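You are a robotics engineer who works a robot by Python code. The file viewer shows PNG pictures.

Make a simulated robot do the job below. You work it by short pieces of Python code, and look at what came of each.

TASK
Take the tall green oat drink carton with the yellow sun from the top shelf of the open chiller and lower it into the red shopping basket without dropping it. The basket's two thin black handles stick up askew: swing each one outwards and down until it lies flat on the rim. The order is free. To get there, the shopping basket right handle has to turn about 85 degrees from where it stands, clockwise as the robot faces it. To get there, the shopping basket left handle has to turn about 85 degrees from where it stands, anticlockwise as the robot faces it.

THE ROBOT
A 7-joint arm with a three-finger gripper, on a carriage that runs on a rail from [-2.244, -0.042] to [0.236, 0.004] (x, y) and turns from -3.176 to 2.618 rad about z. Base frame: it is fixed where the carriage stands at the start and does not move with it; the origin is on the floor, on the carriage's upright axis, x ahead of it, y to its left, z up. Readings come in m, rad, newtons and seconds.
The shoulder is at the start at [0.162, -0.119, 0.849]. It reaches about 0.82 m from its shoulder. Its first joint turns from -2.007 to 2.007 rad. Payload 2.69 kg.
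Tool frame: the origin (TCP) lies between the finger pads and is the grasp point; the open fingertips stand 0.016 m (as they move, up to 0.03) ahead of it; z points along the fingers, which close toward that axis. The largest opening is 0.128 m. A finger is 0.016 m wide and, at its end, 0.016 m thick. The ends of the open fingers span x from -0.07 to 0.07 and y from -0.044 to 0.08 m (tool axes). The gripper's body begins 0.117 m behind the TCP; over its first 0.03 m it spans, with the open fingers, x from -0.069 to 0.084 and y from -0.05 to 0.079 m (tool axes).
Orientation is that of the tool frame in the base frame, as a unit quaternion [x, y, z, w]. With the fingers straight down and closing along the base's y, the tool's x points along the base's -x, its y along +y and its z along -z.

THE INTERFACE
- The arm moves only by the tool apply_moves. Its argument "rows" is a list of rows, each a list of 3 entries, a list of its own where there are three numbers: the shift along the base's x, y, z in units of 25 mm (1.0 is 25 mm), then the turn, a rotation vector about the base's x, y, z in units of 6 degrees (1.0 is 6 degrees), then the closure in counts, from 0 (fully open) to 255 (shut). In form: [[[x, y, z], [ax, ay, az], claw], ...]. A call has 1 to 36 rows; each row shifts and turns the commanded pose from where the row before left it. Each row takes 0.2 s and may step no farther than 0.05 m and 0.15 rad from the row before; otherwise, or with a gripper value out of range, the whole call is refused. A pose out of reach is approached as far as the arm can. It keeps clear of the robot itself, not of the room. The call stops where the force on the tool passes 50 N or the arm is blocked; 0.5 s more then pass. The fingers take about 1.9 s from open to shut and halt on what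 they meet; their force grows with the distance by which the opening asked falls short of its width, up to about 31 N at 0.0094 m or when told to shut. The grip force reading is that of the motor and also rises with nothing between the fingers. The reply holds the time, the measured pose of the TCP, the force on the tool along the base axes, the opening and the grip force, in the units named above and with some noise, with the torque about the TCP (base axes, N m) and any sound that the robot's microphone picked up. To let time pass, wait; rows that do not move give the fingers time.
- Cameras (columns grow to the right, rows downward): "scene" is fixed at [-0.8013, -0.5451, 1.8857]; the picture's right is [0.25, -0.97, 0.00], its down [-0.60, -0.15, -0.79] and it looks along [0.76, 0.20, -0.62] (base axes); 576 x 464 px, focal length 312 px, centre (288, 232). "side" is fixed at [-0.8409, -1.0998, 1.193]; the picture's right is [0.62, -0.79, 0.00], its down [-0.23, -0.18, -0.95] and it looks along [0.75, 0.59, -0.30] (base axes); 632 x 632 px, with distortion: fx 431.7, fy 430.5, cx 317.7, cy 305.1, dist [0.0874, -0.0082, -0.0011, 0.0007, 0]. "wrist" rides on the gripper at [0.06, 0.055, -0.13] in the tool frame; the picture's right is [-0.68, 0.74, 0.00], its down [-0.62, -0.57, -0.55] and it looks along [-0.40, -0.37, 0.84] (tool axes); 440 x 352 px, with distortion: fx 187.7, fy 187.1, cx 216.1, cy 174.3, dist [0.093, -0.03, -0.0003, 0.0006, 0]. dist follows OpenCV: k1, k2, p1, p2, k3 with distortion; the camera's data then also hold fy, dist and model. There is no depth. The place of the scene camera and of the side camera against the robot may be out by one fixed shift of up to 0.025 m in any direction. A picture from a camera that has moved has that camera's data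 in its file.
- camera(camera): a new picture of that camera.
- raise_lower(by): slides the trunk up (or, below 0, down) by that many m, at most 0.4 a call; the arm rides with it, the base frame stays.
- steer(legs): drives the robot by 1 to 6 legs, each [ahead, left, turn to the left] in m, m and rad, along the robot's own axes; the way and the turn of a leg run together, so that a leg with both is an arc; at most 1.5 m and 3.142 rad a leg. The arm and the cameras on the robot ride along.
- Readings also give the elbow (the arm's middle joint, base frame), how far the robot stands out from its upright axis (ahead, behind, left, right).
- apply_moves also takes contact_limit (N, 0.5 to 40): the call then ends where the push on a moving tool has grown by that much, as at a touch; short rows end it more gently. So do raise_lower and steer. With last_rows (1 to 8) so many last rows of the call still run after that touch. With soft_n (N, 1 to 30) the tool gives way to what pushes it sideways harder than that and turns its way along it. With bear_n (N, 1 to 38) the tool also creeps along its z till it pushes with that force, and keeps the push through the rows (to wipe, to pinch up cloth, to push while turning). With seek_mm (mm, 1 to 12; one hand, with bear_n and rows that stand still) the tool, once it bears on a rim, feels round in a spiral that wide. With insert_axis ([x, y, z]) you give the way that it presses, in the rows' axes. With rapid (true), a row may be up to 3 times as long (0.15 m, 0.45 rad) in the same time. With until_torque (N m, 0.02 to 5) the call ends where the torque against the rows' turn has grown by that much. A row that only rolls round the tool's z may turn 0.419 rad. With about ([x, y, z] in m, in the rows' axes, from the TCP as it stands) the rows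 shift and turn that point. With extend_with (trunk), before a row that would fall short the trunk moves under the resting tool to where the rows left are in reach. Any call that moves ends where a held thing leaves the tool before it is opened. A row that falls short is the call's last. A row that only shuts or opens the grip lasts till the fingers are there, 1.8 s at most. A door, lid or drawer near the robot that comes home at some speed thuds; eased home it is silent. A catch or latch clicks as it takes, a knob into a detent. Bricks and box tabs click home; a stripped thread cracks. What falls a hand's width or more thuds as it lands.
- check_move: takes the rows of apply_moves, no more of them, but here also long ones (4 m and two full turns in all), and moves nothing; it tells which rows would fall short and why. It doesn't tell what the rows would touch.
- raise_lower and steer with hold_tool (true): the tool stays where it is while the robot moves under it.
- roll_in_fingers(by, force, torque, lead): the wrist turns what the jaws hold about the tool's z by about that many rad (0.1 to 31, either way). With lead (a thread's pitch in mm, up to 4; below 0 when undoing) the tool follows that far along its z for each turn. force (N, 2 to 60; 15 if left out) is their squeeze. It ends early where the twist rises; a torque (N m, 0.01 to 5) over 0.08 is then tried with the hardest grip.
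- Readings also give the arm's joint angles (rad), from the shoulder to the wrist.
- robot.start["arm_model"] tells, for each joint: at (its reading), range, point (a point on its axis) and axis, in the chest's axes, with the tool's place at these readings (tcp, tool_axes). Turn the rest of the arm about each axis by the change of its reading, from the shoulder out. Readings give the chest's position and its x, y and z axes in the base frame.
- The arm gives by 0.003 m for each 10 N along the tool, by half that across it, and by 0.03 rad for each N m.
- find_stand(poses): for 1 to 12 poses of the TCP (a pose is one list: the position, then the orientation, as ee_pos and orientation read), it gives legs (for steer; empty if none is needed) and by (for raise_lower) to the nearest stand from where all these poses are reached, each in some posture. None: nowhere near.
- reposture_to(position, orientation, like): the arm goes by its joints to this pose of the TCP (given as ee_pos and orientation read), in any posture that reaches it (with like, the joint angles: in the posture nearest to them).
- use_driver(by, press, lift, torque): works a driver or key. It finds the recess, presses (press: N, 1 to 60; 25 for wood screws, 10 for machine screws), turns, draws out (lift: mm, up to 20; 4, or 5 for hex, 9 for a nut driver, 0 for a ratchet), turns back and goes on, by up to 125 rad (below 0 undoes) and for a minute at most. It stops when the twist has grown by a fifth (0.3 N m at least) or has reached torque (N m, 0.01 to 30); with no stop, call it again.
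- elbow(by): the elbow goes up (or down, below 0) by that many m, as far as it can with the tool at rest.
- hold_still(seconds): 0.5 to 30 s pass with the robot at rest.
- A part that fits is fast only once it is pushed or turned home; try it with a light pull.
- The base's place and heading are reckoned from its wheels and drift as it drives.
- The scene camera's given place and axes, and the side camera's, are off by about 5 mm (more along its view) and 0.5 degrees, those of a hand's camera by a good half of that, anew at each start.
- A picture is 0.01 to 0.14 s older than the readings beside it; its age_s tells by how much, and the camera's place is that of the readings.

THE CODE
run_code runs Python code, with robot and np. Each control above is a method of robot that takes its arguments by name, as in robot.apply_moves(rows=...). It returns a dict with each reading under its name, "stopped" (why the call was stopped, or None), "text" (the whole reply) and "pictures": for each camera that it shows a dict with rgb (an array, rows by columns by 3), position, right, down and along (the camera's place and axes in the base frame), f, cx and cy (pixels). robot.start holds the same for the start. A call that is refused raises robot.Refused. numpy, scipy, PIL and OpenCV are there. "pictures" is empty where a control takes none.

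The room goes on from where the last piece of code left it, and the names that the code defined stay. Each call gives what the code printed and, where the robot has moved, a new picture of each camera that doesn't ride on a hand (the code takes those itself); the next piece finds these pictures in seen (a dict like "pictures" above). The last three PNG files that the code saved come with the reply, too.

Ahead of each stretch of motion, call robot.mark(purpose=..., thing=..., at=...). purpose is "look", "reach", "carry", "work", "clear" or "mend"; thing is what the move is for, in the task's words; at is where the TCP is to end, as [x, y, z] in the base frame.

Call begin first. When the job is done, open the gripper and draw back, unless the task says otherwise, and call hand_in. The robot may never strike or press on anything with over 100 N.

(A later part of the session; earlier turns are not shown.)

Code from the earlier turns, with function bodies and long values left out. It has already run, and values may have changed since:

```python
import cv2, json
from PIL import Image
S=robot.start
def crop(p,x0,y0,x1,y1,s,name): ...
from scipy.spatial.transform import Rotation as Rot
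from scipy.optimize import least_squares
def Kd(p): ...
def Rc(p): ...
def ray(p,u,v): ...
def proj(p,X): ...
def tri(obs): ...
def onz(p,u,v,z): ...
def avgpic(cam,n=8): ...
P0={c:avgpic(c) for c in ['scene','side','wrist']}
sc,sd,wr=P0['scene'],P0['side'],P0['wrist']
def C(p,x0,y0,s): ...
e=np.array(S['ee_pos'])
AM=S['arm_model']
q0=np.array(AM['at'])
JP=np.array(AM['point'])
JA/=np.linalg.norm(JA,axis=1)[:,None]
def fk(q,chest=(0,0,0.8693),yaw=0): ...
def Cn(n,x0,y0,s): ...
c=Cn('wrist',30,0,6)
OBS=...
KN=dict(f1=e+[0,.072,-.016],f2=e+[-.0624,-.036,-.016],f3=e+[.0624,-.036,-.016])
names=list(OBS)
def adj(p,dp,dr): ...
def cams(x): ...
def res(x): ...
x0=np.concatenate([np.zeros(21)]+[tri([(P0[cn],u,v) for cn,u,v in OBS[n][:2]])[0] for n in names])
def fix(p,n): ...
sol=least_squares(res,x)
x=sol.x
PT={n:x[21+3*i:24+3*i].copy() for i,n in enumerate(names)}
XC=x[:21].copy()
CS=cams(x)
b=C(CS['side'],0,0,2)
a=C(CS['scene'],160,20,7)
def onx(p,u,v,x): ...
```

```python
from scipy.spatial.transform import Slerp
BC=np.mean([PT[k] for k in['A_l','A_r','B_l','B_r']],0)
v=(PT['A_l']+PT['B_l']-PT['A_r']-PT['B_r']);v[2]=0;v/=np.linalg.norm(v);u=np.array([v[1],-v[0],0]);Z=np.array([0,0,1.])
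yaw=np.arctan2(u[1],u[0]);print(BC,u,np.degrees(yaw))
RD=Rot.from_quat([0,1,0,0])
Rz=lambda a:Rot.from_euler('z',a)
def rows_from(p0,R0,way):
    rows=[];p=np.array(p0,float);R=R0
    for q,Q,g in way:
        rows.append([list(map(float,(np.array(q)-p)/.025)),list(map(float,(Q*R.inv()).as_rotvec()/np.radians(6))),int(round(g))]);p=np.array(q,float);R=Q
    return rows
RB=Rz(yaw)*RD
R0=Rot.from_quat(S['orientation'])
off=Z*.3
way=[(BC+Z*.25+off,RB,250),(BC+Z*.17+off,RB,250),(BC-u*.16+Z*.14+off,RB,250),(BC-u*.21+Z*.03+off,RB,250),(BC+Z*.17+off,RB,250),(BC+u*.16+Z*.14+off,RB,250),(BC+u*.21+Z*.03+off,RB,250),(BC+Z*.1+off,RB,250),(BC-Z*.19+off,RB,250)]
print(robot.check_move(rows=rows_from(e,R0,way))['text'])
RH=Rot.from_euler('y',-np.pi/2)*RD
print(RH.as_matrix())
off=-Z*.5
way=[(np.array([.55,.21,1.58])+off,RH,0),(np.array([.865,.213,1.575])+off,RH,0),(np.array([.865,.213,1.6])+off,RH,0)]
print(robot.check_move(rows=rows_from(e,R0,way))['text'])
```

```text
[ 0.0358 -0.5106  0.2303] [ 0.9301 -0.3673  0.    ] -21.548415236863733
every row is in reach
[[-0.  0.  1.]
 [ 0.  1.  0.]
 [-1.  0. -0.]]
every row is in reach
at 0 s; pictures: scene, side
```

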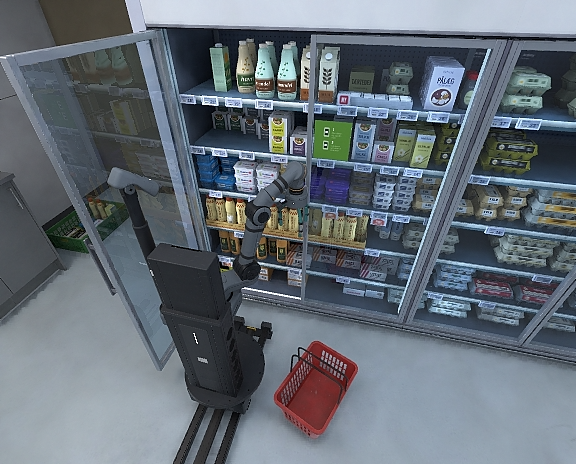

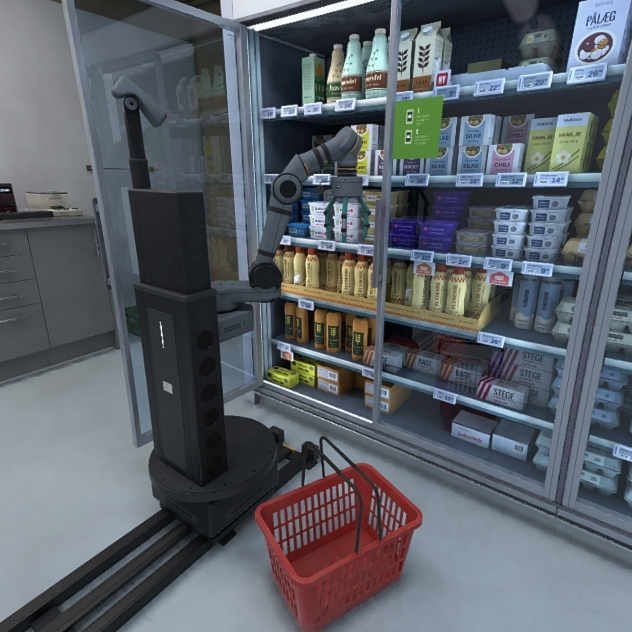

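```python
from scipy.interpolate import CubicSpline, PchipInterpolator
def pose(r): return np.array(r['ee_pos']),Rot.from_quat(r['orientation'])
def ease(n,k=.3):
    t=np.linspace(0,1,400);vv=np.minimum(1,np.minimum(t,1-t)/k+.04);s=np.cumsum(vv);s=(s-s[0])/(s[-1]-s[0])
    return np.interp(np.arange(1,n+1)/n,t,s)
def bez(ps,s):
    ps=[np.array(p,float) for p in ps]
    while len(ps)>1: ps=[(1-s)*a+s*b for a,b in zip(ps,ps[1:])]
    return ps[0]
def slerp(A,B,s): return Rot.from_rotvec((B*A.inv()).as_rotvec()*s)*A
def lim(rows): return max(np.linalg.norm(r[0]) for r in rows)*.025,max(np.linalg.norm(r[1]) for r in rows)*np.radians(6)
def show(p,name,s=2.5): Image.fromarray(cv2.resize(p['rgb'],None,fx=s,fy=s,interpolation=cv2.INTER_CUBIC)).save(name)
T=np.array([BC[0],BC[1],.47])
robot.mark(purpose='reach',thing='shopping basket right handle',at=T.tolist())
r=robot.raise_lower(by=-.3);print(r['text'])
W1=avgpic('wrist',4);show(W1,'a.png')
p,R=pose(r)
n=16
way=[(bez([p,[T[0]+.03,T[1]+.02,.66],T],s),slerp(R,RB,s),min(255,255*(i+1)/12)) for i,s in enumerate(ease(n))]
rows=rows_from(p,R,way);print(lim(rows))
if r['stopped'] is None and lim(rows)[0]<.05:
    r=robot.apply_moves(rows=rows);print(r['text'])
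    W2=avgpic('wrist',4);show(W2,'b.png')
```

```text
t: 4.1
ee_pos: [0.368, -0.2995, 0.7002]
orientation: [0.001, 1.0, 0.0, 0.001]
ft_force: [-0.5, -0.4, 0.7]
wrist_torque: [-0.01, 0.02, 0.03]
width: 0.128
grip_force: 0.1
joint angles: [0.859, -0.134, 0.152, 0.969, -1.166, 2.719, -1.888]
elbow: [0.223, -0.1702, 0.8486]
trunk travel left (down, up): [-0.186, 0.804]
robot x, y, heading: [-0.0014, -0.0024, 0.001]
stands out: [0.448, 2.456, 0.234, 0.351]
chest position: [0.0001, 0.0001, 0.5685]
chest axes: [[1.0, 0.0, 0.0], [0.0, 1.0, 0.0], [0.0, 0.0, 1.0]]
(np.float64(0.05017659107896721), np.float64(0.03231570548676909))
at 4 s; pictures: scene, side, a.png
```

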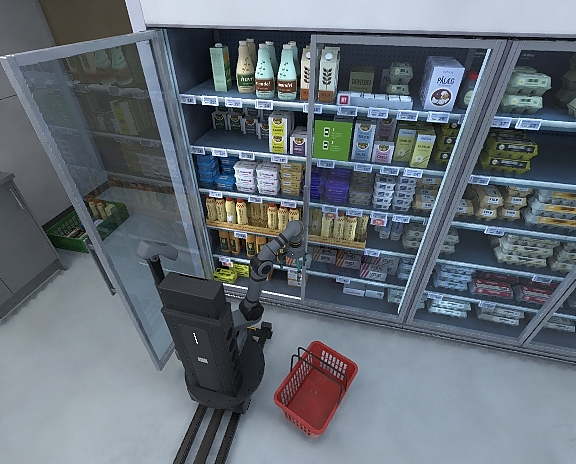

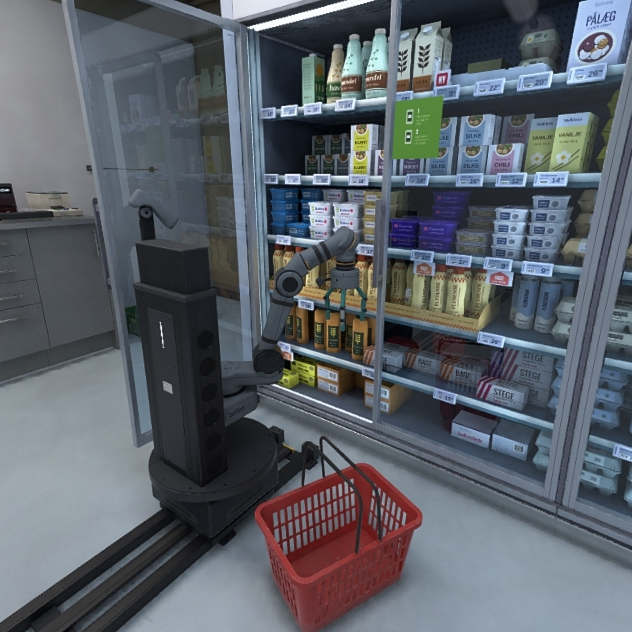

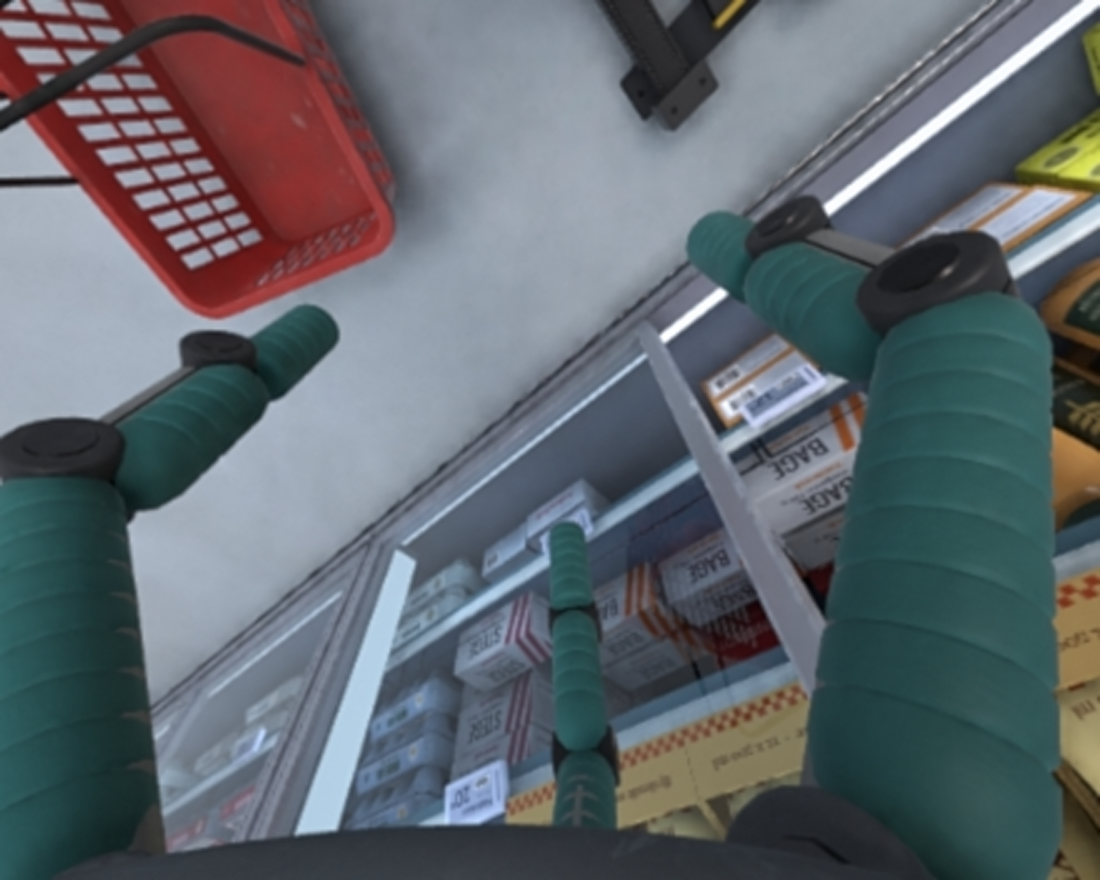

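```python
n=18
way=[(bez([p,[T[0]+.03,T[1]+.02,.66],T],s),slerp(R,RB,s),min(255,255*(i+1)/13)) for i,s in enumerate(ease(n))]
rows=rows_from(p,R,way);print(lim(rows))
r=robot.apply_moves(rows=rows);print(r['text'])
W2=avgpic('wrist',4);show(W2,'a.png')
S2=fix(avgpic('side',4),'side');C2=fix(avgpic('scene',4),'scene')
crop(S2,240,350,440,632,4,'b.png');crop(C2,250,300,380,445,7,'c.png')
```

```text
(np.float64(0.04480252253683097), np.float64(0.02872507154379476))
t: 8.1
ee_pos: [0.0347, -0.5118, 0.4691]
orientation: [0.184, 0.983, -0.001, -0.002]
ft_force: [-0.3, 0.9, 0.5]
wrist_torque: [-0.02, 0.0, -0.02]
width: 0.0026
grip_force: 31.2
joint angles: [1.4, 0.309, 0.37, 1.676, -0.363, 1.292, -1.698]
elbow: [0.0686, -0.2889, 0.8251]
joints allow a turn about the tool's z of: [5.061, -1.396]
trunk travel left (down, up): [-0.186, 0.804]
robot x, y, heading: [-0.0014, -0.0024, 0.001]
stands out: [0.448, 2.456, 0.234, 0.576]
chest position: [0.0001, 0.0001, 0.5686]
chest axes: [[1.0, 0.0, 0.0], [0.0, 1.0, 0.0], [0.0, 0.0, 1.0]]
at 8 s; pictures: scene, side, a.png, b.png, c.png
```

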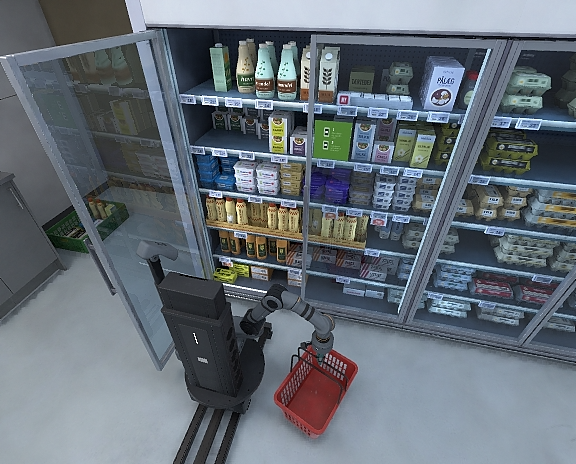

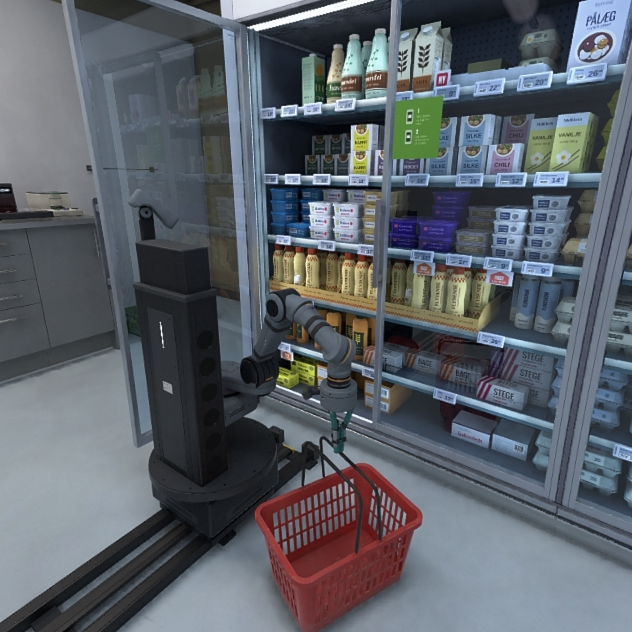

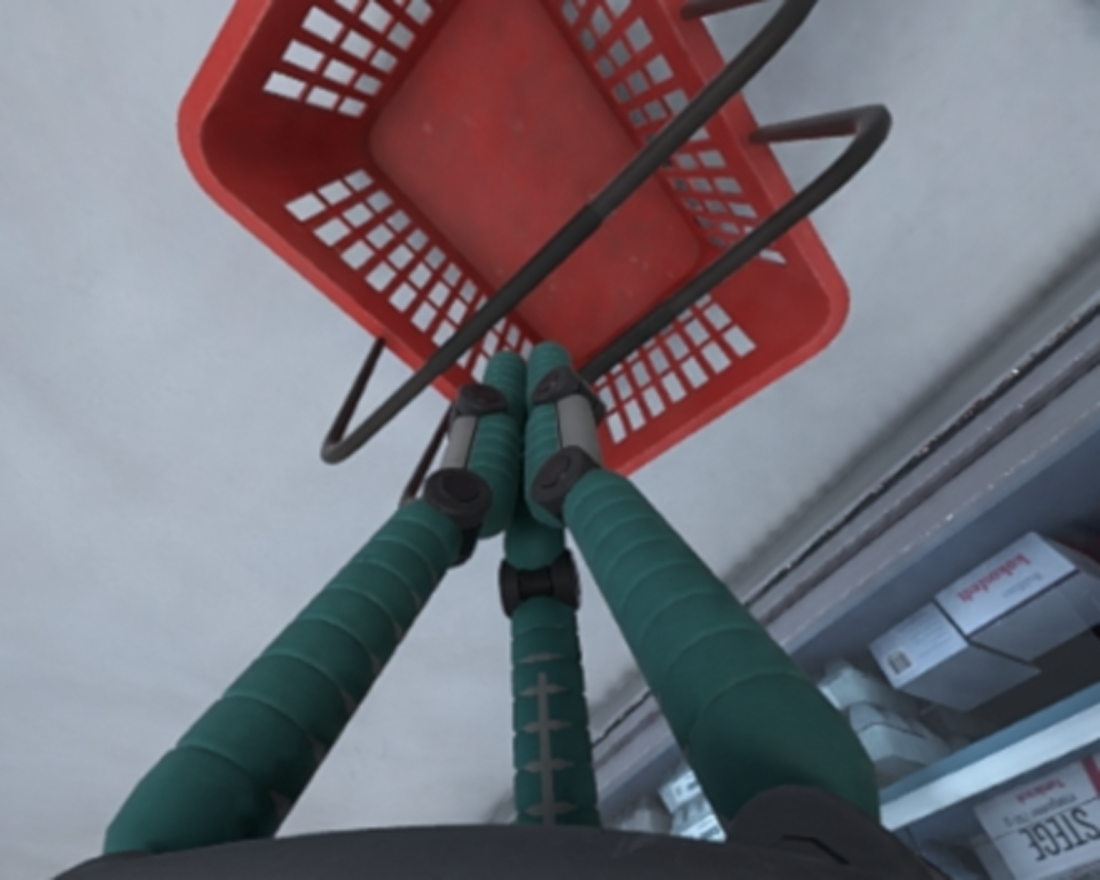

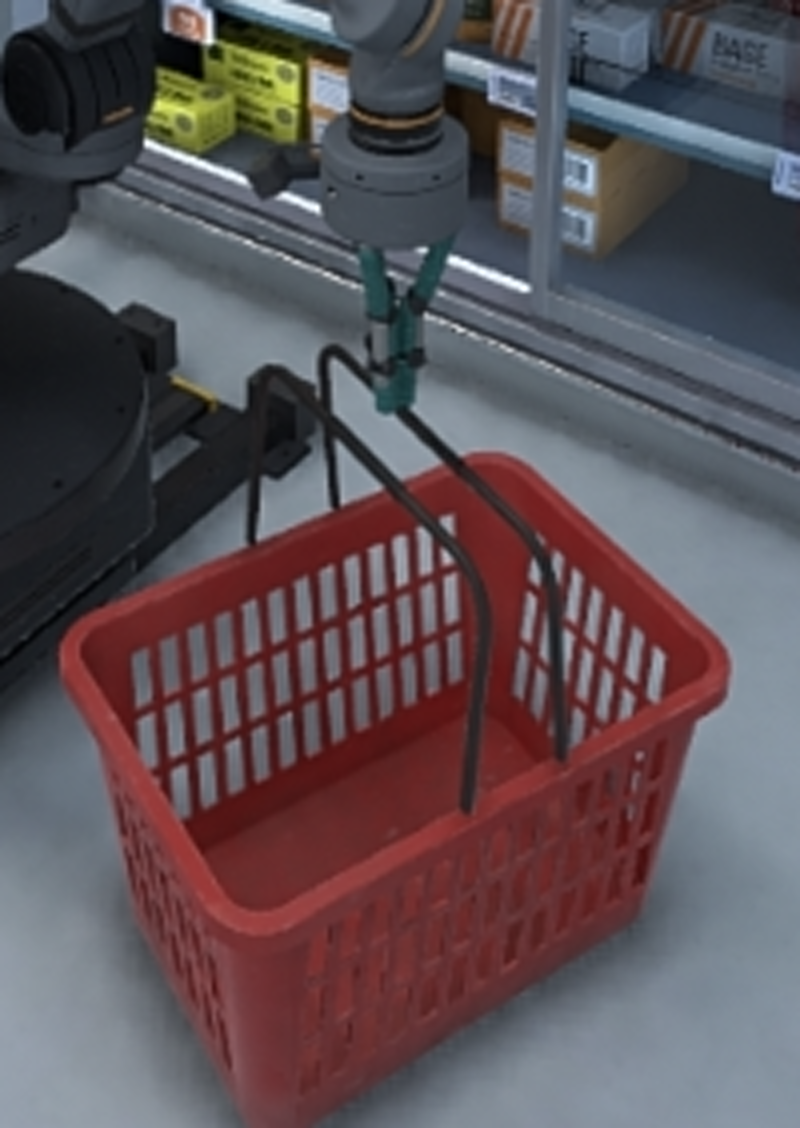

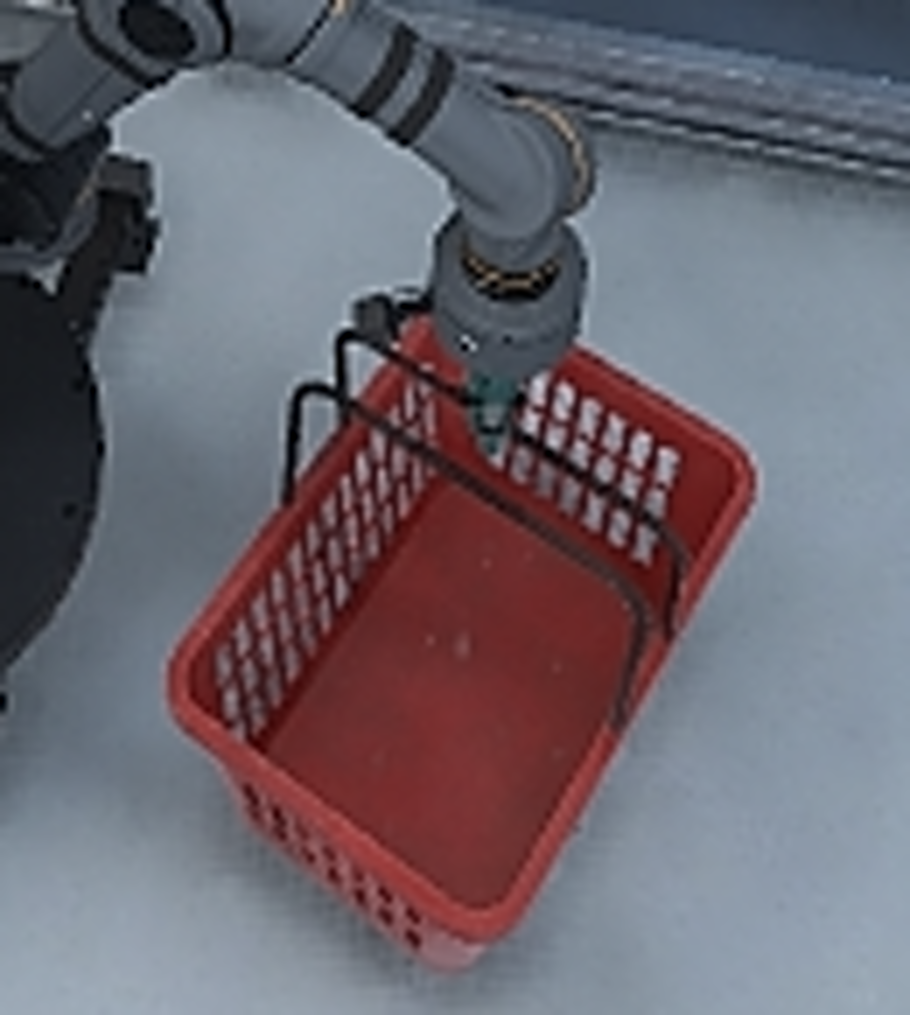

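```python
pT,RT=pose(r)
def wadj(p,dp,dr):
    Rm=Rc(p);return adj(p,Rm@dp,Rm@dr)
def frame(m):
    uu=np.array([np.cos(m[2]),np.sin(m[2]),0]);vv=np.array([-uu[1],uu[0],0]);return np.array([m[0],m[1],m[3]]),uu,vv
# m: cx,cy,yaw,z,a,w,L,rc,thA,thB,l,h,rr,zr
def handle(m,sg,th):
    c,uu,vv=frame(m);a_,w,L,rc=m[4:8]
    t=np.linspace(0,np.pi/2,10)
    half=[(w,s) for s in np.linspace(-.01,L-rc,8)[:-1]]+[(w-rc+rc*np.cos(k),L-rc+rc*np.sin(k)) for k in t]+[(s,L) for s in np.linspace(w-rc,0,8)[1:]]
    pts=half+[(-y,s) for y,s in half[::-1][1:]]
    d=sg*uu*np.sin(th)+Z*np.cos(th)
    return np.array([c+sg*a_*uu+y*vv+s*d for y,s in pts])
def rim(m,ins=0):
    c,uu,vv=frame(m);l,h,rr,zr=m[10:14];c=c.copy();c[2]=zr;pts=[]
    for k,(sx,sy) in enumerate([(1,1),(-1,1),(-1,-1),(1,-1)]):
        for t in np.linspace(0,np.pi/2,8)+k*np.pi/2: pts.append(c+uu*(sx*(l-rr)+(rr-ins)*np.cos(t))+vv*(sy*(h-rr)+(rr-ins)*np.sin(t)))
    pts.append(pts[0]);o=[]
    for A,B in zip(pts,pts[1:]):
        o+= [A+(B-A)*s for s in (np.arange(6)/6 if np.linalg.norm(B-A)>.05 else [0])]
    return np.array(o+[pts[0]])
def dline(poly,q):
    A=poly[:-1];D=poly[1:]-A;t=np.clip(((q-A)*D).sum(1)/((D*D).sum(1)+1e-12),0,1);E=q-(A+D*t[:,None]);d=np.linalg.norm(E,axis=1);i=d.argmin()
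    return d[i]*np.sign(D[i,0]*E[i,1]-D[i,1]*E[i,0])
a=Cn('scene',260,325,8);b=Cn('side',240,420,5);c=Cn('w0',30,0,6);d1=Cn('w1',0,0,2.5);d2=Cn('w2',0,0,2.5)
CUR=dict(
 B=[a(253,310),a(350,285),a(450,346),a(590,440),a(646,560),b(319,260),b(323,170),b(440,205),b(540,305),b(603,430),b(594,560),c(200,208),c(350,125),c(500,42),c(210,252),
    d2(790,20),d2(700,110),d2(595,215),d2(500,304),d2(400,398),d2(355,395),d2(730,3)],
 A=[a(311,235),a(400,226),a(520,298),a(640,375),a(692,490),b(413,220),b(480,145),b(560,220),b(640,298),b(697,500),c(300,317),c(420,250),c(540,186),c(290,383),c(705,174),
    d1(20,109),d1(100,62),d1(260,43),d1(30,182),d2(620,348),d2(700,287),d2(800,207),d2(810,128),d2(430,453)],
 R=[d2(215,45),d2(179,125),d2(200,185),d2(260,243),d2(340,310),d2(420,375),d2(680,443),d2(760,394),d2(830,345),d2(849,300),d2(825,243),d2(775,162),d2(725,72),
    d1(60,160),d1(150,270),d1(215,317),d1(300,288),d1(370,256),c(200,135),c(450,510),c(565,629),c(750,555),b(220,362),b(520,243),b(620,213),b(780,335),b(78,455),a(620,205),a(450,124),a(190,450)])
PIV=[(1,1,a(311,288)),(1,-1,a(686,535)),(-1,1,a(246,378)),(-1,-1,a(624,635)),(1,1,b(421,287)),(1,-1,b(702,602)),(-1,1,b(315,330)),(-1,-1,b(584,667)),(1,1,c(750,197)),(-1,1,c(672,28)),(1,1,d1(304,62)),(1,1,d2(753,136)),(-1,1,d2(684,11))]
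b2=Cn('side',240,350,4);a2=Cn('scene',250,300,7)
TIP=[([0,0,0],b2(396,405)),([0,0,0],a2(490,446)),([0,.0093,0],d2(550,362)),([.008,-.0046,0],d2(506,369))]
bn=[n for n in names if n[0] not in 'ABc' or n=='cap']
OBS['spot']=[a(450,539),c(691,287),d1(299,120),d2(607,259)]
def cams2(x):
    cs=cams(x);del cs['wrist']
    for k,p in dict(w0=wr,w1=W1,w2=W2).items(): cs[k]=wadj(p,x[15:18],x[18:21])
    return cs
def res2(x):
    cs=cams2(x);m=x[21:35];r=[x[:3]/.02,x[3:6]/.004,x[6:9]/.006,x[9:12]/.004,x[12:15]/.006,x[15:18]/.002,x[18:21]/.004]
    cv=dict(A=handle(m,1,m[8]),B=handle(m,-1,m[9]),R=rim(m))
    for k,ob in CUR.items():
        pl={cn:proj(cs[cn],cv[k]) for cn in cs}
        r.append([dline(pl[cn],np.array([uu,vv]))/.6 for cn,uu,vv in ob])
    c_,uu,vv=frame(m)
    for s1,s2,(cn,U,V) in PIV: r.append((proj(cs[cn],c_+s1*m[4]*uu+s2*m[5]*vv)[0]-[U,V])/.8)
    for o,(cn,U,V) in TIP: r.append((proj(cs[cn],pT+RT.apply(np.array(o)+[0,0,x[35]]))[0]-[U,V])/.8)
    for i,n in enumerate(bn):
        X=x[36+3*i:39+3*i]
        for cn,U,V in OBS[n]: r.append((proj(cs[cn],X)[0]-[U,V])/.5)
        if n in KN: r.append((X-KN[n])/.002)
    return np.concatenate(r)
x0=np.concatenate([XC[:15],np.zeros(6),[BC[0],BC[1],yaw,.23,.04,.146,.17,.04,-.07,-.07,.215,.15,.04,.23],[.018]]+[PT[n] for n in bn])
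sol=least_squares(res2,x0,loss='soft_l1',x_scale=.01);x2=sol.x;M=x2[21:35]
print(sol.cost,x2[:21].reshape(-1,3));print(M,np.degrees(M[[2,8,9]]),'tip centre',x2[35])
PT2={n:x2[36+3*i:39+3*i] for i,n in enumerate(bn)};print(PT2)
CS=cams2(x2);XC=x2[:21].copy()
def overlay(p,curves,name,box=None,s=2.5):
    H,W=p['rgb'].shape[:2];x0,y0,x1,y1=box or (0,0,W,H)
    im=cv2.resize(p['rgb'][y0:y1,x0:x1],None,fx=s,fy=s,interpolation=cv2.INTER_CUBIC).copy()
    for cu in curves:
        cu=np.array(cu);cc=(cu-p['position'])@Rc(p);ok=(cc[:,2]>0.01)&(np.hypot(cc[:,0],cc[:,1])<1.6*cc[:,2])
        q=((proj(p,cu)-[x0,y0]+.5)*s-.5).clip(-1e4,1e4).round().astype(int)
        for i in range(len(q)-1):
            if ok[i] and ok[i+1]: cv2.line(im,tuple(map(int,q[i])),tuple(map(int,q[i+1])),(255,255,0),1,cv2.LINE_AA)
    Image.fromarray(im).save(name)
cv_=[handle(M,1,M[8]),handle(M,-1,M[9]),rim(M)]
overlay(CS['w2'],cv_,'a.png');overlay(CS['side'],cv_,'b.png',(240,420,440,632),5)
```

```text
70.37621837631939 [[ 0.0045 -0.02    0.0037]
 [-0.0002 -0.0006 -0.0009]
 [ 0.0004 -0.0003  0.0013]
 [ 0.0004 -0.      0.0011]
 [ 0.0048 -0.002  -0.0022]
 [ 0.0031  0.0002 -0.0025]
 [-0.009   0.     -0.0072]]
[ 0.0399 -0.5114 -0.3648  0.2321  0.0397  0.1447  0.1719  0.028  -0.0896 -0.0791  0.2134  0.1482  0.0423  0.2322] [-20.9028  -5.1346  -4.5301] tip centre 0.03099485185993059
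{'spot': array([ 0.096 , -0.502 ,  0.0355]), 'cap': array([0.8429, 0.2122, 1.6747]), 'tl': array([0.8131, 0.2479, 1.6581]), 'tr': array([0.8198, 0.1857, 1.6583]), 'trb': array([0.8949, 0.1869, 1.6594]), 'bot1cap': array([0.8464, 0.0843, 1.6893]), 'bot2cap': array([ 0.7767, -0.0415,  1.6894]), 'bot3': array([ 0.7793, -0.1541,  1.6892]), 'tag1': array([0.6985, 0.3544, 1.4432]), 'tag2': array([0.6957, 0.2262, 1.4438]), 'tag3': array([0.7026, 0.1025, 1.4433]), 'tag4': array([ 0.7058, -0.0561,  1.4432]), 'f1': array([ 0.369 , -0.2284,  0.9833]), 'f2': array([ 0.3062, -0.3362,  0.9852]), 'f3': array([ 0.43  , -0.3357,  0.9838])}
at 8 s; pictures: a.png, b.png
```

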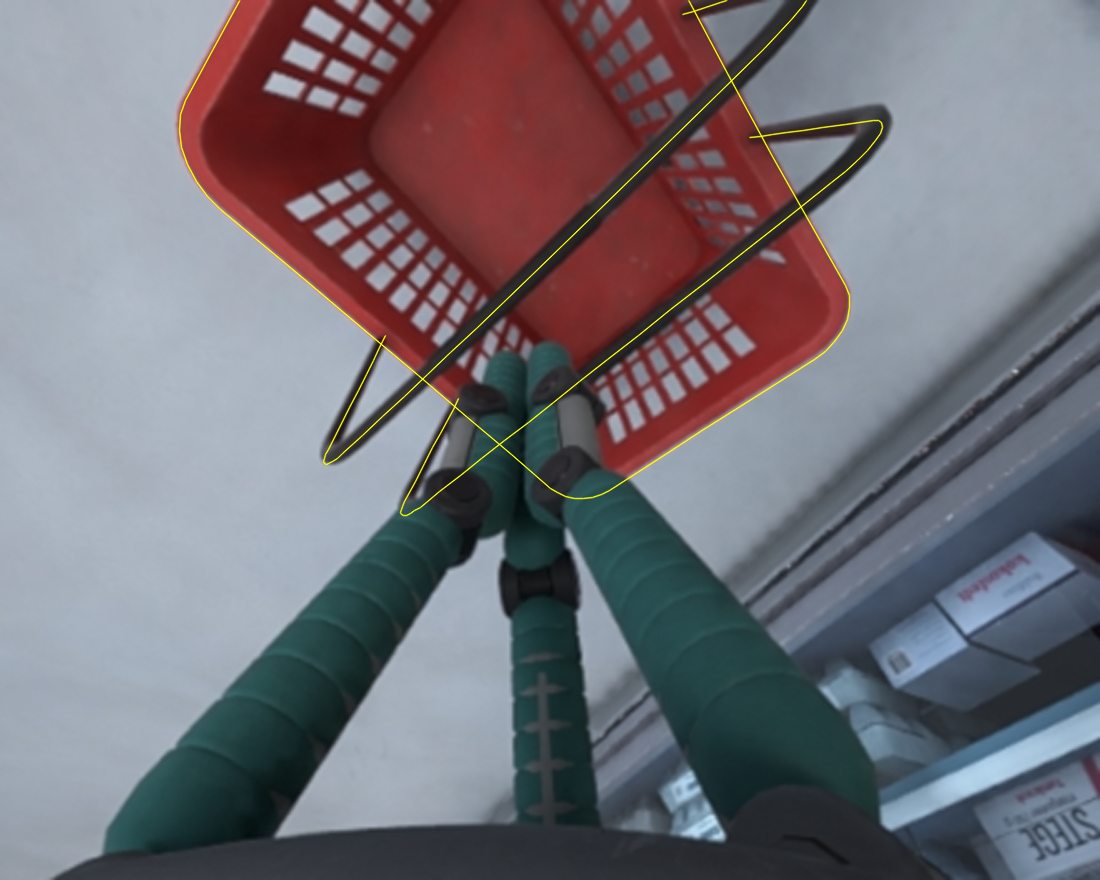

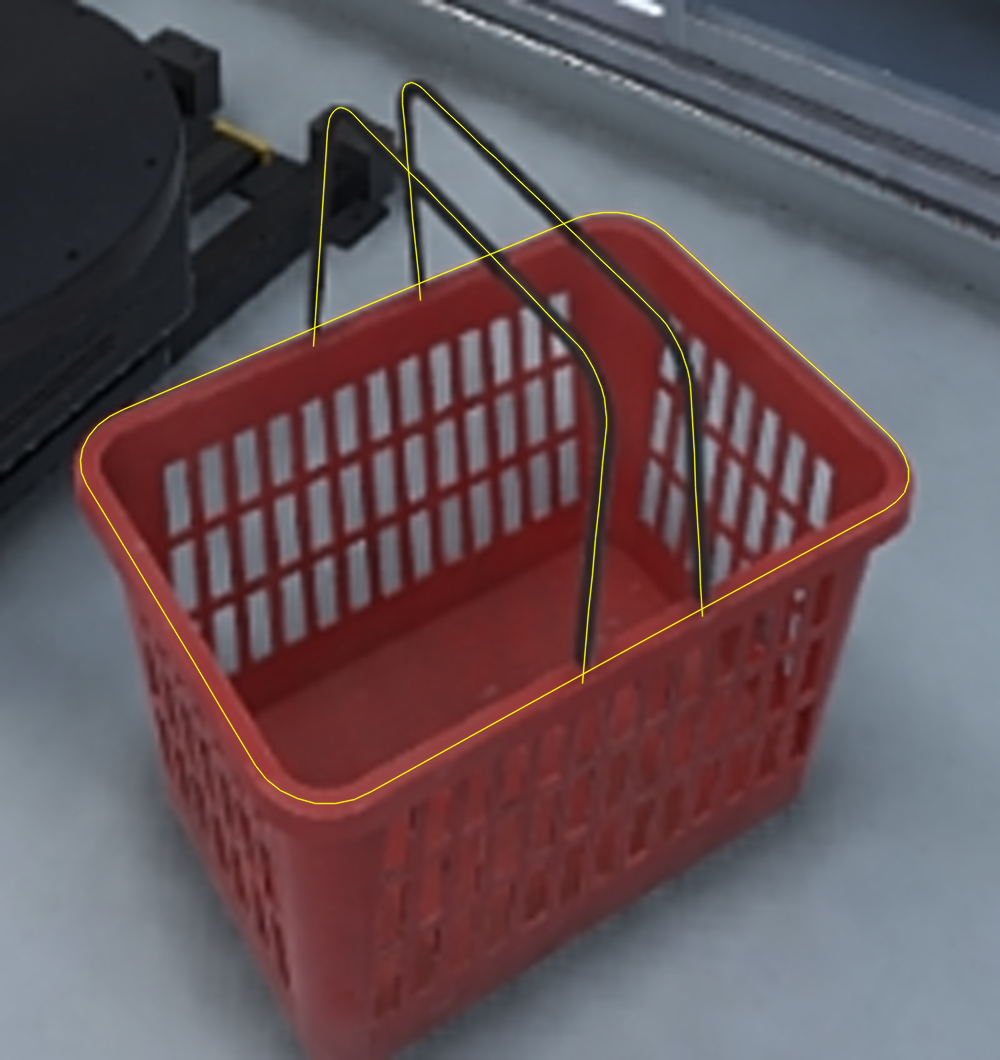

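```python
c0,U,V=frame(M);L=M[6]
def tcp_for(sg,thd):
    th=np.radians(thd)
    bar=c0+sg*U*(M[4]+L*np.sin(th))+Z*L*np.cos(th)
    al=np.radians(np.interp(thd,[-10,28,35,50,65,80,90],[0,0,6,30,58,85,90]))
    dep=np.interp(thd,[-5,20,32],[.012,.004,0]);ex=np.interp(thd,[65,85],[0,.003])
    sph=bar-.013*(sg*U*np.cos(al)-Z*np.sin(al))-Z*dep+sg*U*ex
    return sph-sg*U*.008+Z*.019
def resample(pts,n,k=.3):
    pts=np.array(pts);d=np.r_[0,np.cumsum(np.linalg.norm(np.diff(pts,axis=0),axis=1))]
    s=ease(n,k)*d[-1]
    return np.array([np.interp(s,d,pts[:,j]) for j in range(3)]).T
for t in[-5,8,30,50,70,80,90]:print(t,tcp_for(-1,t),tcp_for(1,t))
RB=Rz(M[2])*RD
p,R=pose(r)
mid=np.array([c0[0],c0[1],tcp_for(-1,-5)[2]])
pts=[bez([p,mid+Z*.03,mid,mid,tcp_for(-1,-4)],s) for s in np.linspace(0,1,30)]+[tcp_for(-1,t) for t in np.linspace(-3,8,12)]
path=resample(pts,10)
rows=rows_from(p,R,[(q,slerp(R,RB,min(1,(i+1)/4)),255) for i,q in enumerate(path)]);print(lim(rows))
robot.mark(purpose='work',thing='shopping basket right handle',at=tcp_for(-1,90).tolist())
r=robot.apply_moves(rows=rows);print(r['text'])
def look(thA,thB):
    global W,SS,CC
    W=wadj(avgpic('wrist',3),XC[15:18],XC[18:21]);SS=fix(avgpic('side',3),'side');CC=fix(avgpic('scene',3),'scene')
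    cv_=[handle(M,1,np.radians(thA)),handle(M,-1,np.radians(thB)),rim(M)]
    overlay(W,cv_,'a.png');overlay(SS,cv_,'b.png',(240,400,440,632),5)
look(-5,8)
```

```text
-5 [ 0.0364 -0.5101  0.4103] [ 0.0433 -0.5127  0.4103]
8 [ 0.0001 -0.4962  0.4135] [ 0.0797 -0.5266  0.4135]
30 [-0.0579 -0.4741  0.3997] [ 0.1376 -0.5487  0.3997]
50 [-0.1022 -0.4571  0.3681] [ 0.1819 -0.5657  0.3681]
70 [-0.1366 -0.444   0.3218] [ 0.2163 -0.5788  0.3218]
80 [-0.1489 -0.4393  0.2939] [ 0.2286 -0.5835  0.2939]
90 [-0.1531 -0.4377  0.2641] [ 0.2328 -0.5851  0.2641]
(np.float64(0.013617004856151752), np.float64(0.0017259140123127687))
t: 10.6
ee_pos: [-0.0009, -0.4962, 0.415]
orientation: [0.184, 0.983, 0.002, 0.002]
ft_force: [-0.4, 0.2, 0.1]
wrist_torque: [0.01, -0.02, 0.01]
width: 0.0026
grip_force: 30.4
joint angles: [1.428, 0.384, 0.421, 1.847, -0.271, 1.028, -1.719]
elbow: [0.0454, -0.2996, 0.8175]
joints allow a turn about the tool's z of: [5.061, -1.396]
trunk travel left (down, up): [-0.186, 0.804]
robot x, y, heading: [-0.0014, -0.0024, 0.001]
stands out: [0.448, 2.456, 0.234, 0.56]
chest position: [0.0001, 0.0001, 0.5686]
chest axes: [[1.0, 0.0, 0.0], [0.0, 1.0, 0.0], [0.0, 0.0, 1.0]]
at 11 s; pictures: scene, side, a.png, b.png
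```

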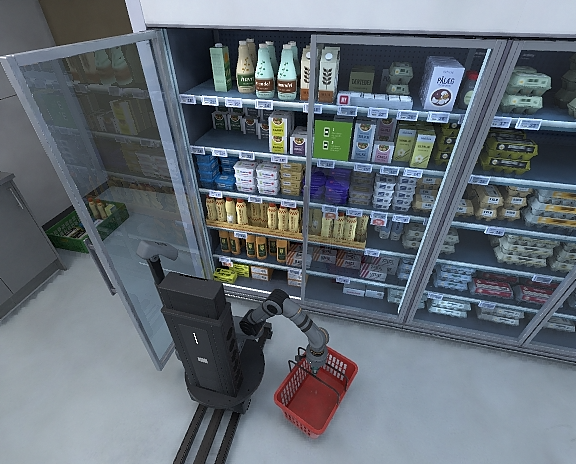

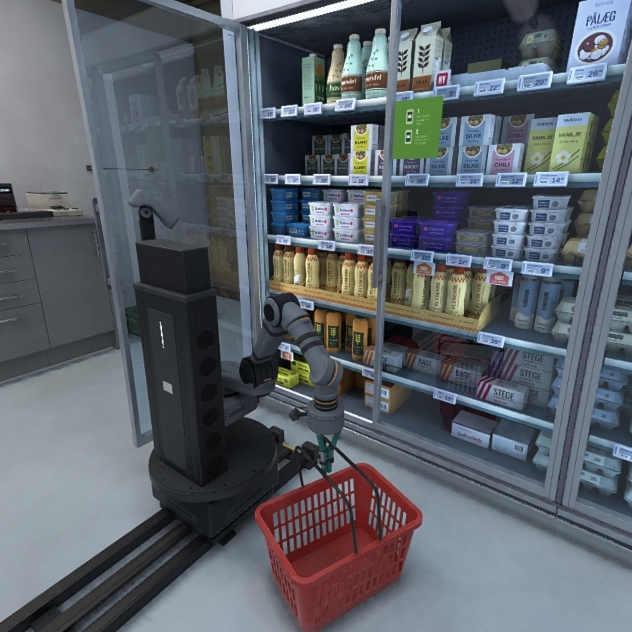

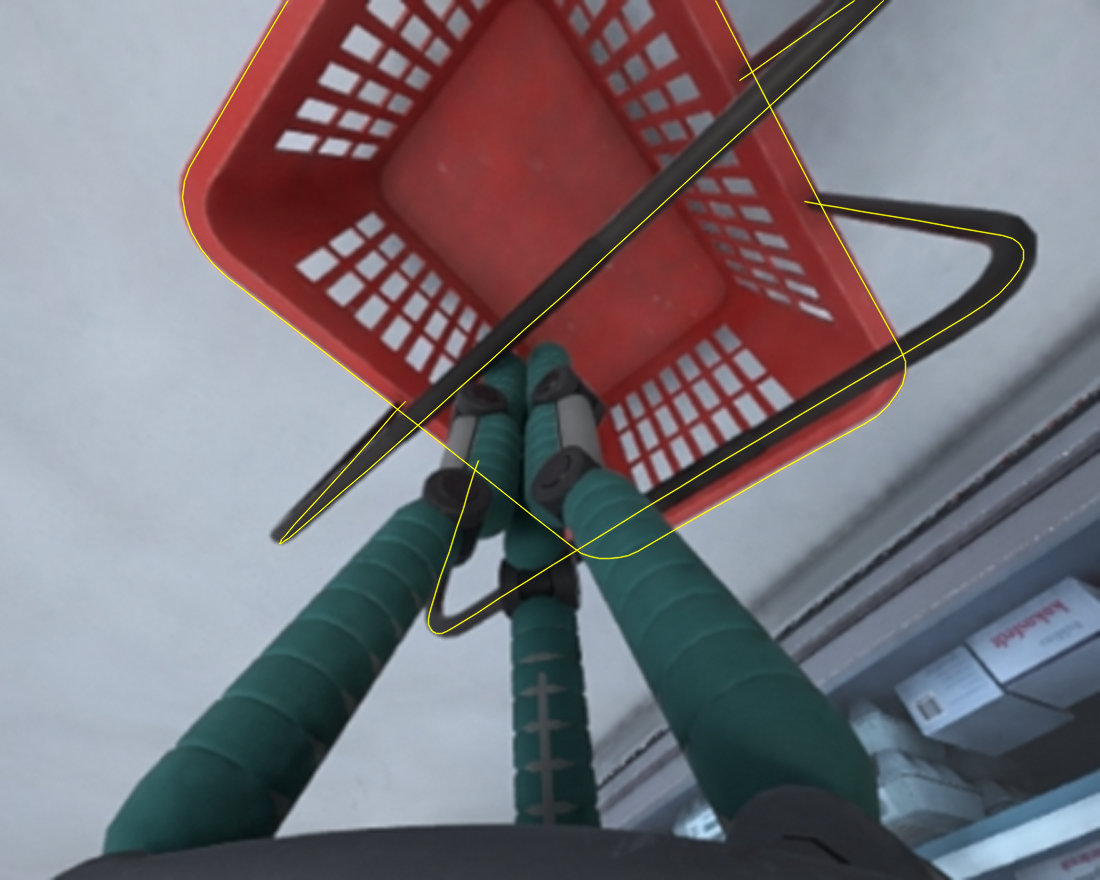

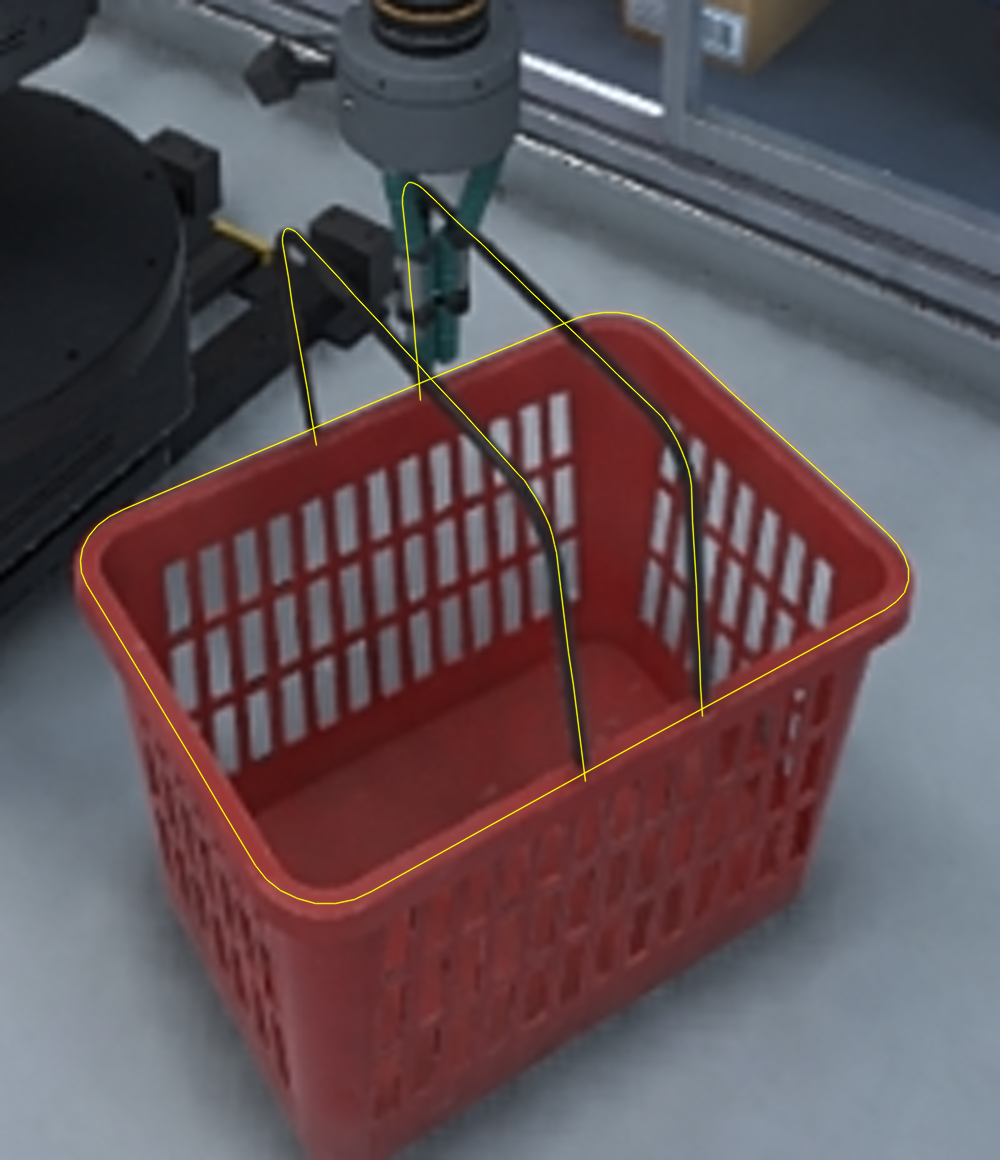

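```python
p,R=pose(r)
path=resample([tcp_for(-1,t) for t in np.linspace(8,68,60)],13,.2)
rows=rows_from(p,RB,[(q,RB,255) for q in path]);print(lim(rows))
r=robot.apply_moves(rows=rows);print(r['text'])
look(-5,68)
```

```text
(np.float64(0.01643729596517392), np.float64(0.0))
t: 13.6
ee_pos: [-0.1312, -0.4434, 0.3261]
orientation: [0.184, 0.983, 0.002, 0.002]
ft_force: [0.5, 0.1, 0.0]
wrist_torque: [-0.03, 0.0, 0.01]
width: 0.0026
grip_force: 30.7
joint angles: [1.616, 0.527, 0.6, 1.993, -0.161, 0.644, -1.941]
elbow: [-0.0495, -0.3191, 0.7878]
joints allow a turn about the tool's z of: [5.236, -1.047]
trunk travel left (down, up): [-0.186, 0.804]
robot x, y, heading: [-0.0014, -0.0024, 0.001]
stands out: [0.448, 2.456, 0.234, 0.509]
chest position: [0.0001, 0.0001, 0.5686]
chest axes: [[1.0, 0.0, 0.0], [0.0, 1.0, 0.0], [0.0, 0.0, 1.0]]
at 14 s; pictures: scene, side, a.png, b.png
```

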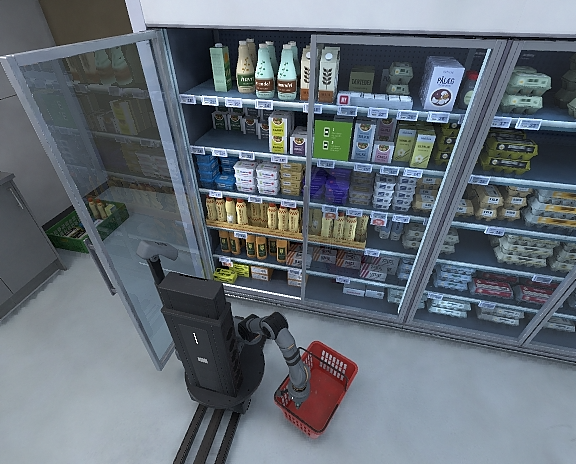

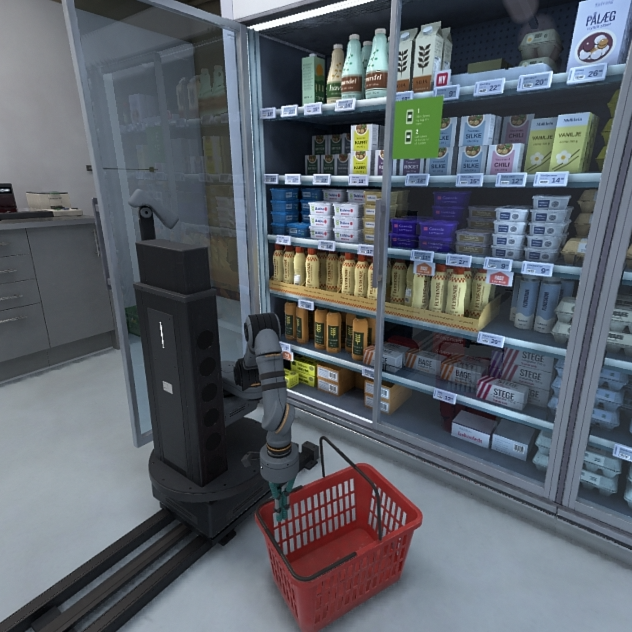

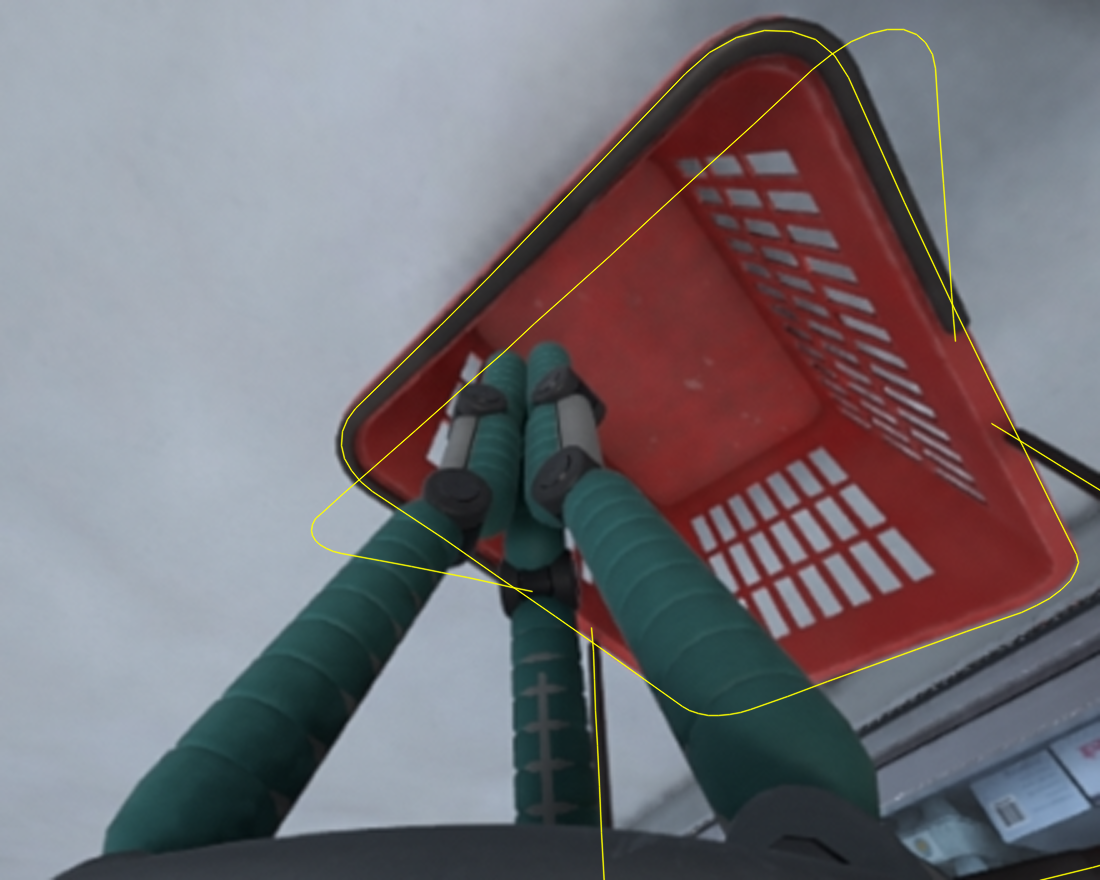

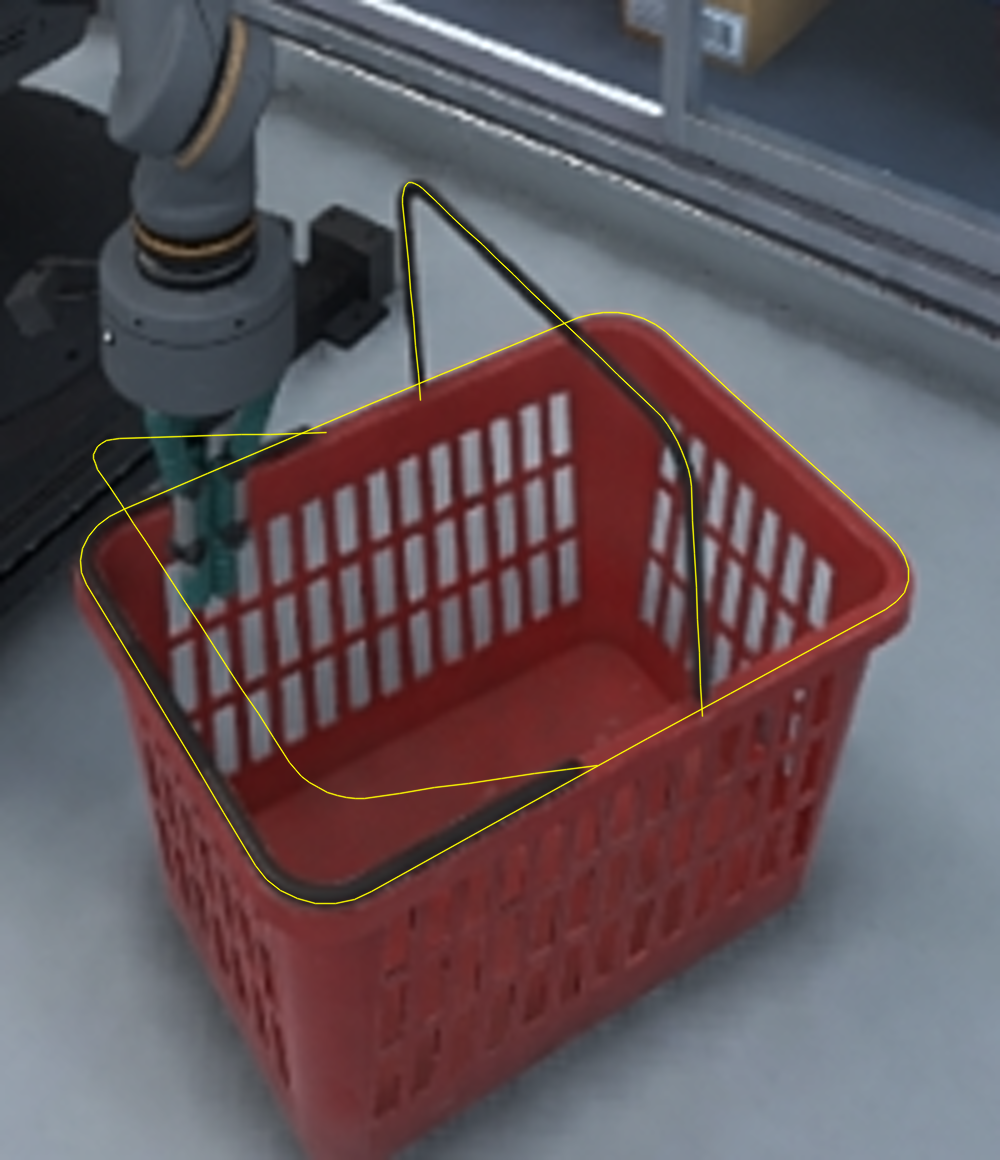

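```python
p,R=pose(r)
s0=tcp_for(1,-5)
pts=[bez([p,p+U*.04+Z*.045,s0-U*.08-Z*.008,s0],s) for s in np.linspace(0,1,40)]
pts2=[tcp_for(1,t) for t in np.linspace(-4,68,72)]
allp=np.array(pts+pts2);d=np.r_[0,np.cumsum(np.linalg.norm(np.diff(allp,axis=0),axis=1))];dc=d[39];print(dc,d[-1])
ss=[0]
while ss[-1]<d[-1]:
    ss.append(min(d[-1],ss[-1]+np.interp(ss[-1],[0,.04,dc-.07,dc-.015,dc+.02,dc+.05,d[-1]-.04,d[-1]],[.012,.032,.03,.011,.012,.016,.016,.006])))
path=np.array([np.interp(ss[1:],d,allp[:,j]) for j in range(3)]).T
rows=rows_from(p,RB,[(q,RB,255) for q in path]);print(len(rows),lim(rows))
ck=robot.check_move(rows=rows)['text'];print(ck)
if 'every row' in ck:
    robot.mark(purpose='work',thing='shopping basket left handle',at=path[-1].tolist())
    r=robot.apply_moves(rows=rows);print(r['text'])
    look(90,90)
```

```text
0.21043240720959655 0.4238608744607457
25 (np.float64(0.031642161107807924), np.float64(0.0))
every row is in reach
t: 19.0
ee_pos: [0.213, -0.5795, 0.3267]
orientation: [0.184, 0.983, 0.002, 0.002]
ft_force: [0.3, -0.1, 0.3]
wrist_torque: [0.05, -0.01, 0.0]
width: 0.0026
grip_force: 30.8
joint angles: [1.154, 0.218, 0.871, 1.386, -0.271, 1.038, -1.286]
elbow: [0.1711, -0.38, 0.7265]
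joints allow a turn about the tool's z of: [4.538, -1.745]
trunk travel left (down, up): [-0.186, 0.804]
robot x, y, heading: [-0.0014, -0.0024, 0.001]
stands out: [0.448, 2.456, 0.234, 0.644]
chest position: [0.0001, 0.0001, 0.5686]
chest axes: [[1.0, 0.0, 0.0], [0.0, 1.0, 0.0], [0.0, 0.0, 1.0]]
at 19 s; pictures: scene, side, a.png, b.png
```

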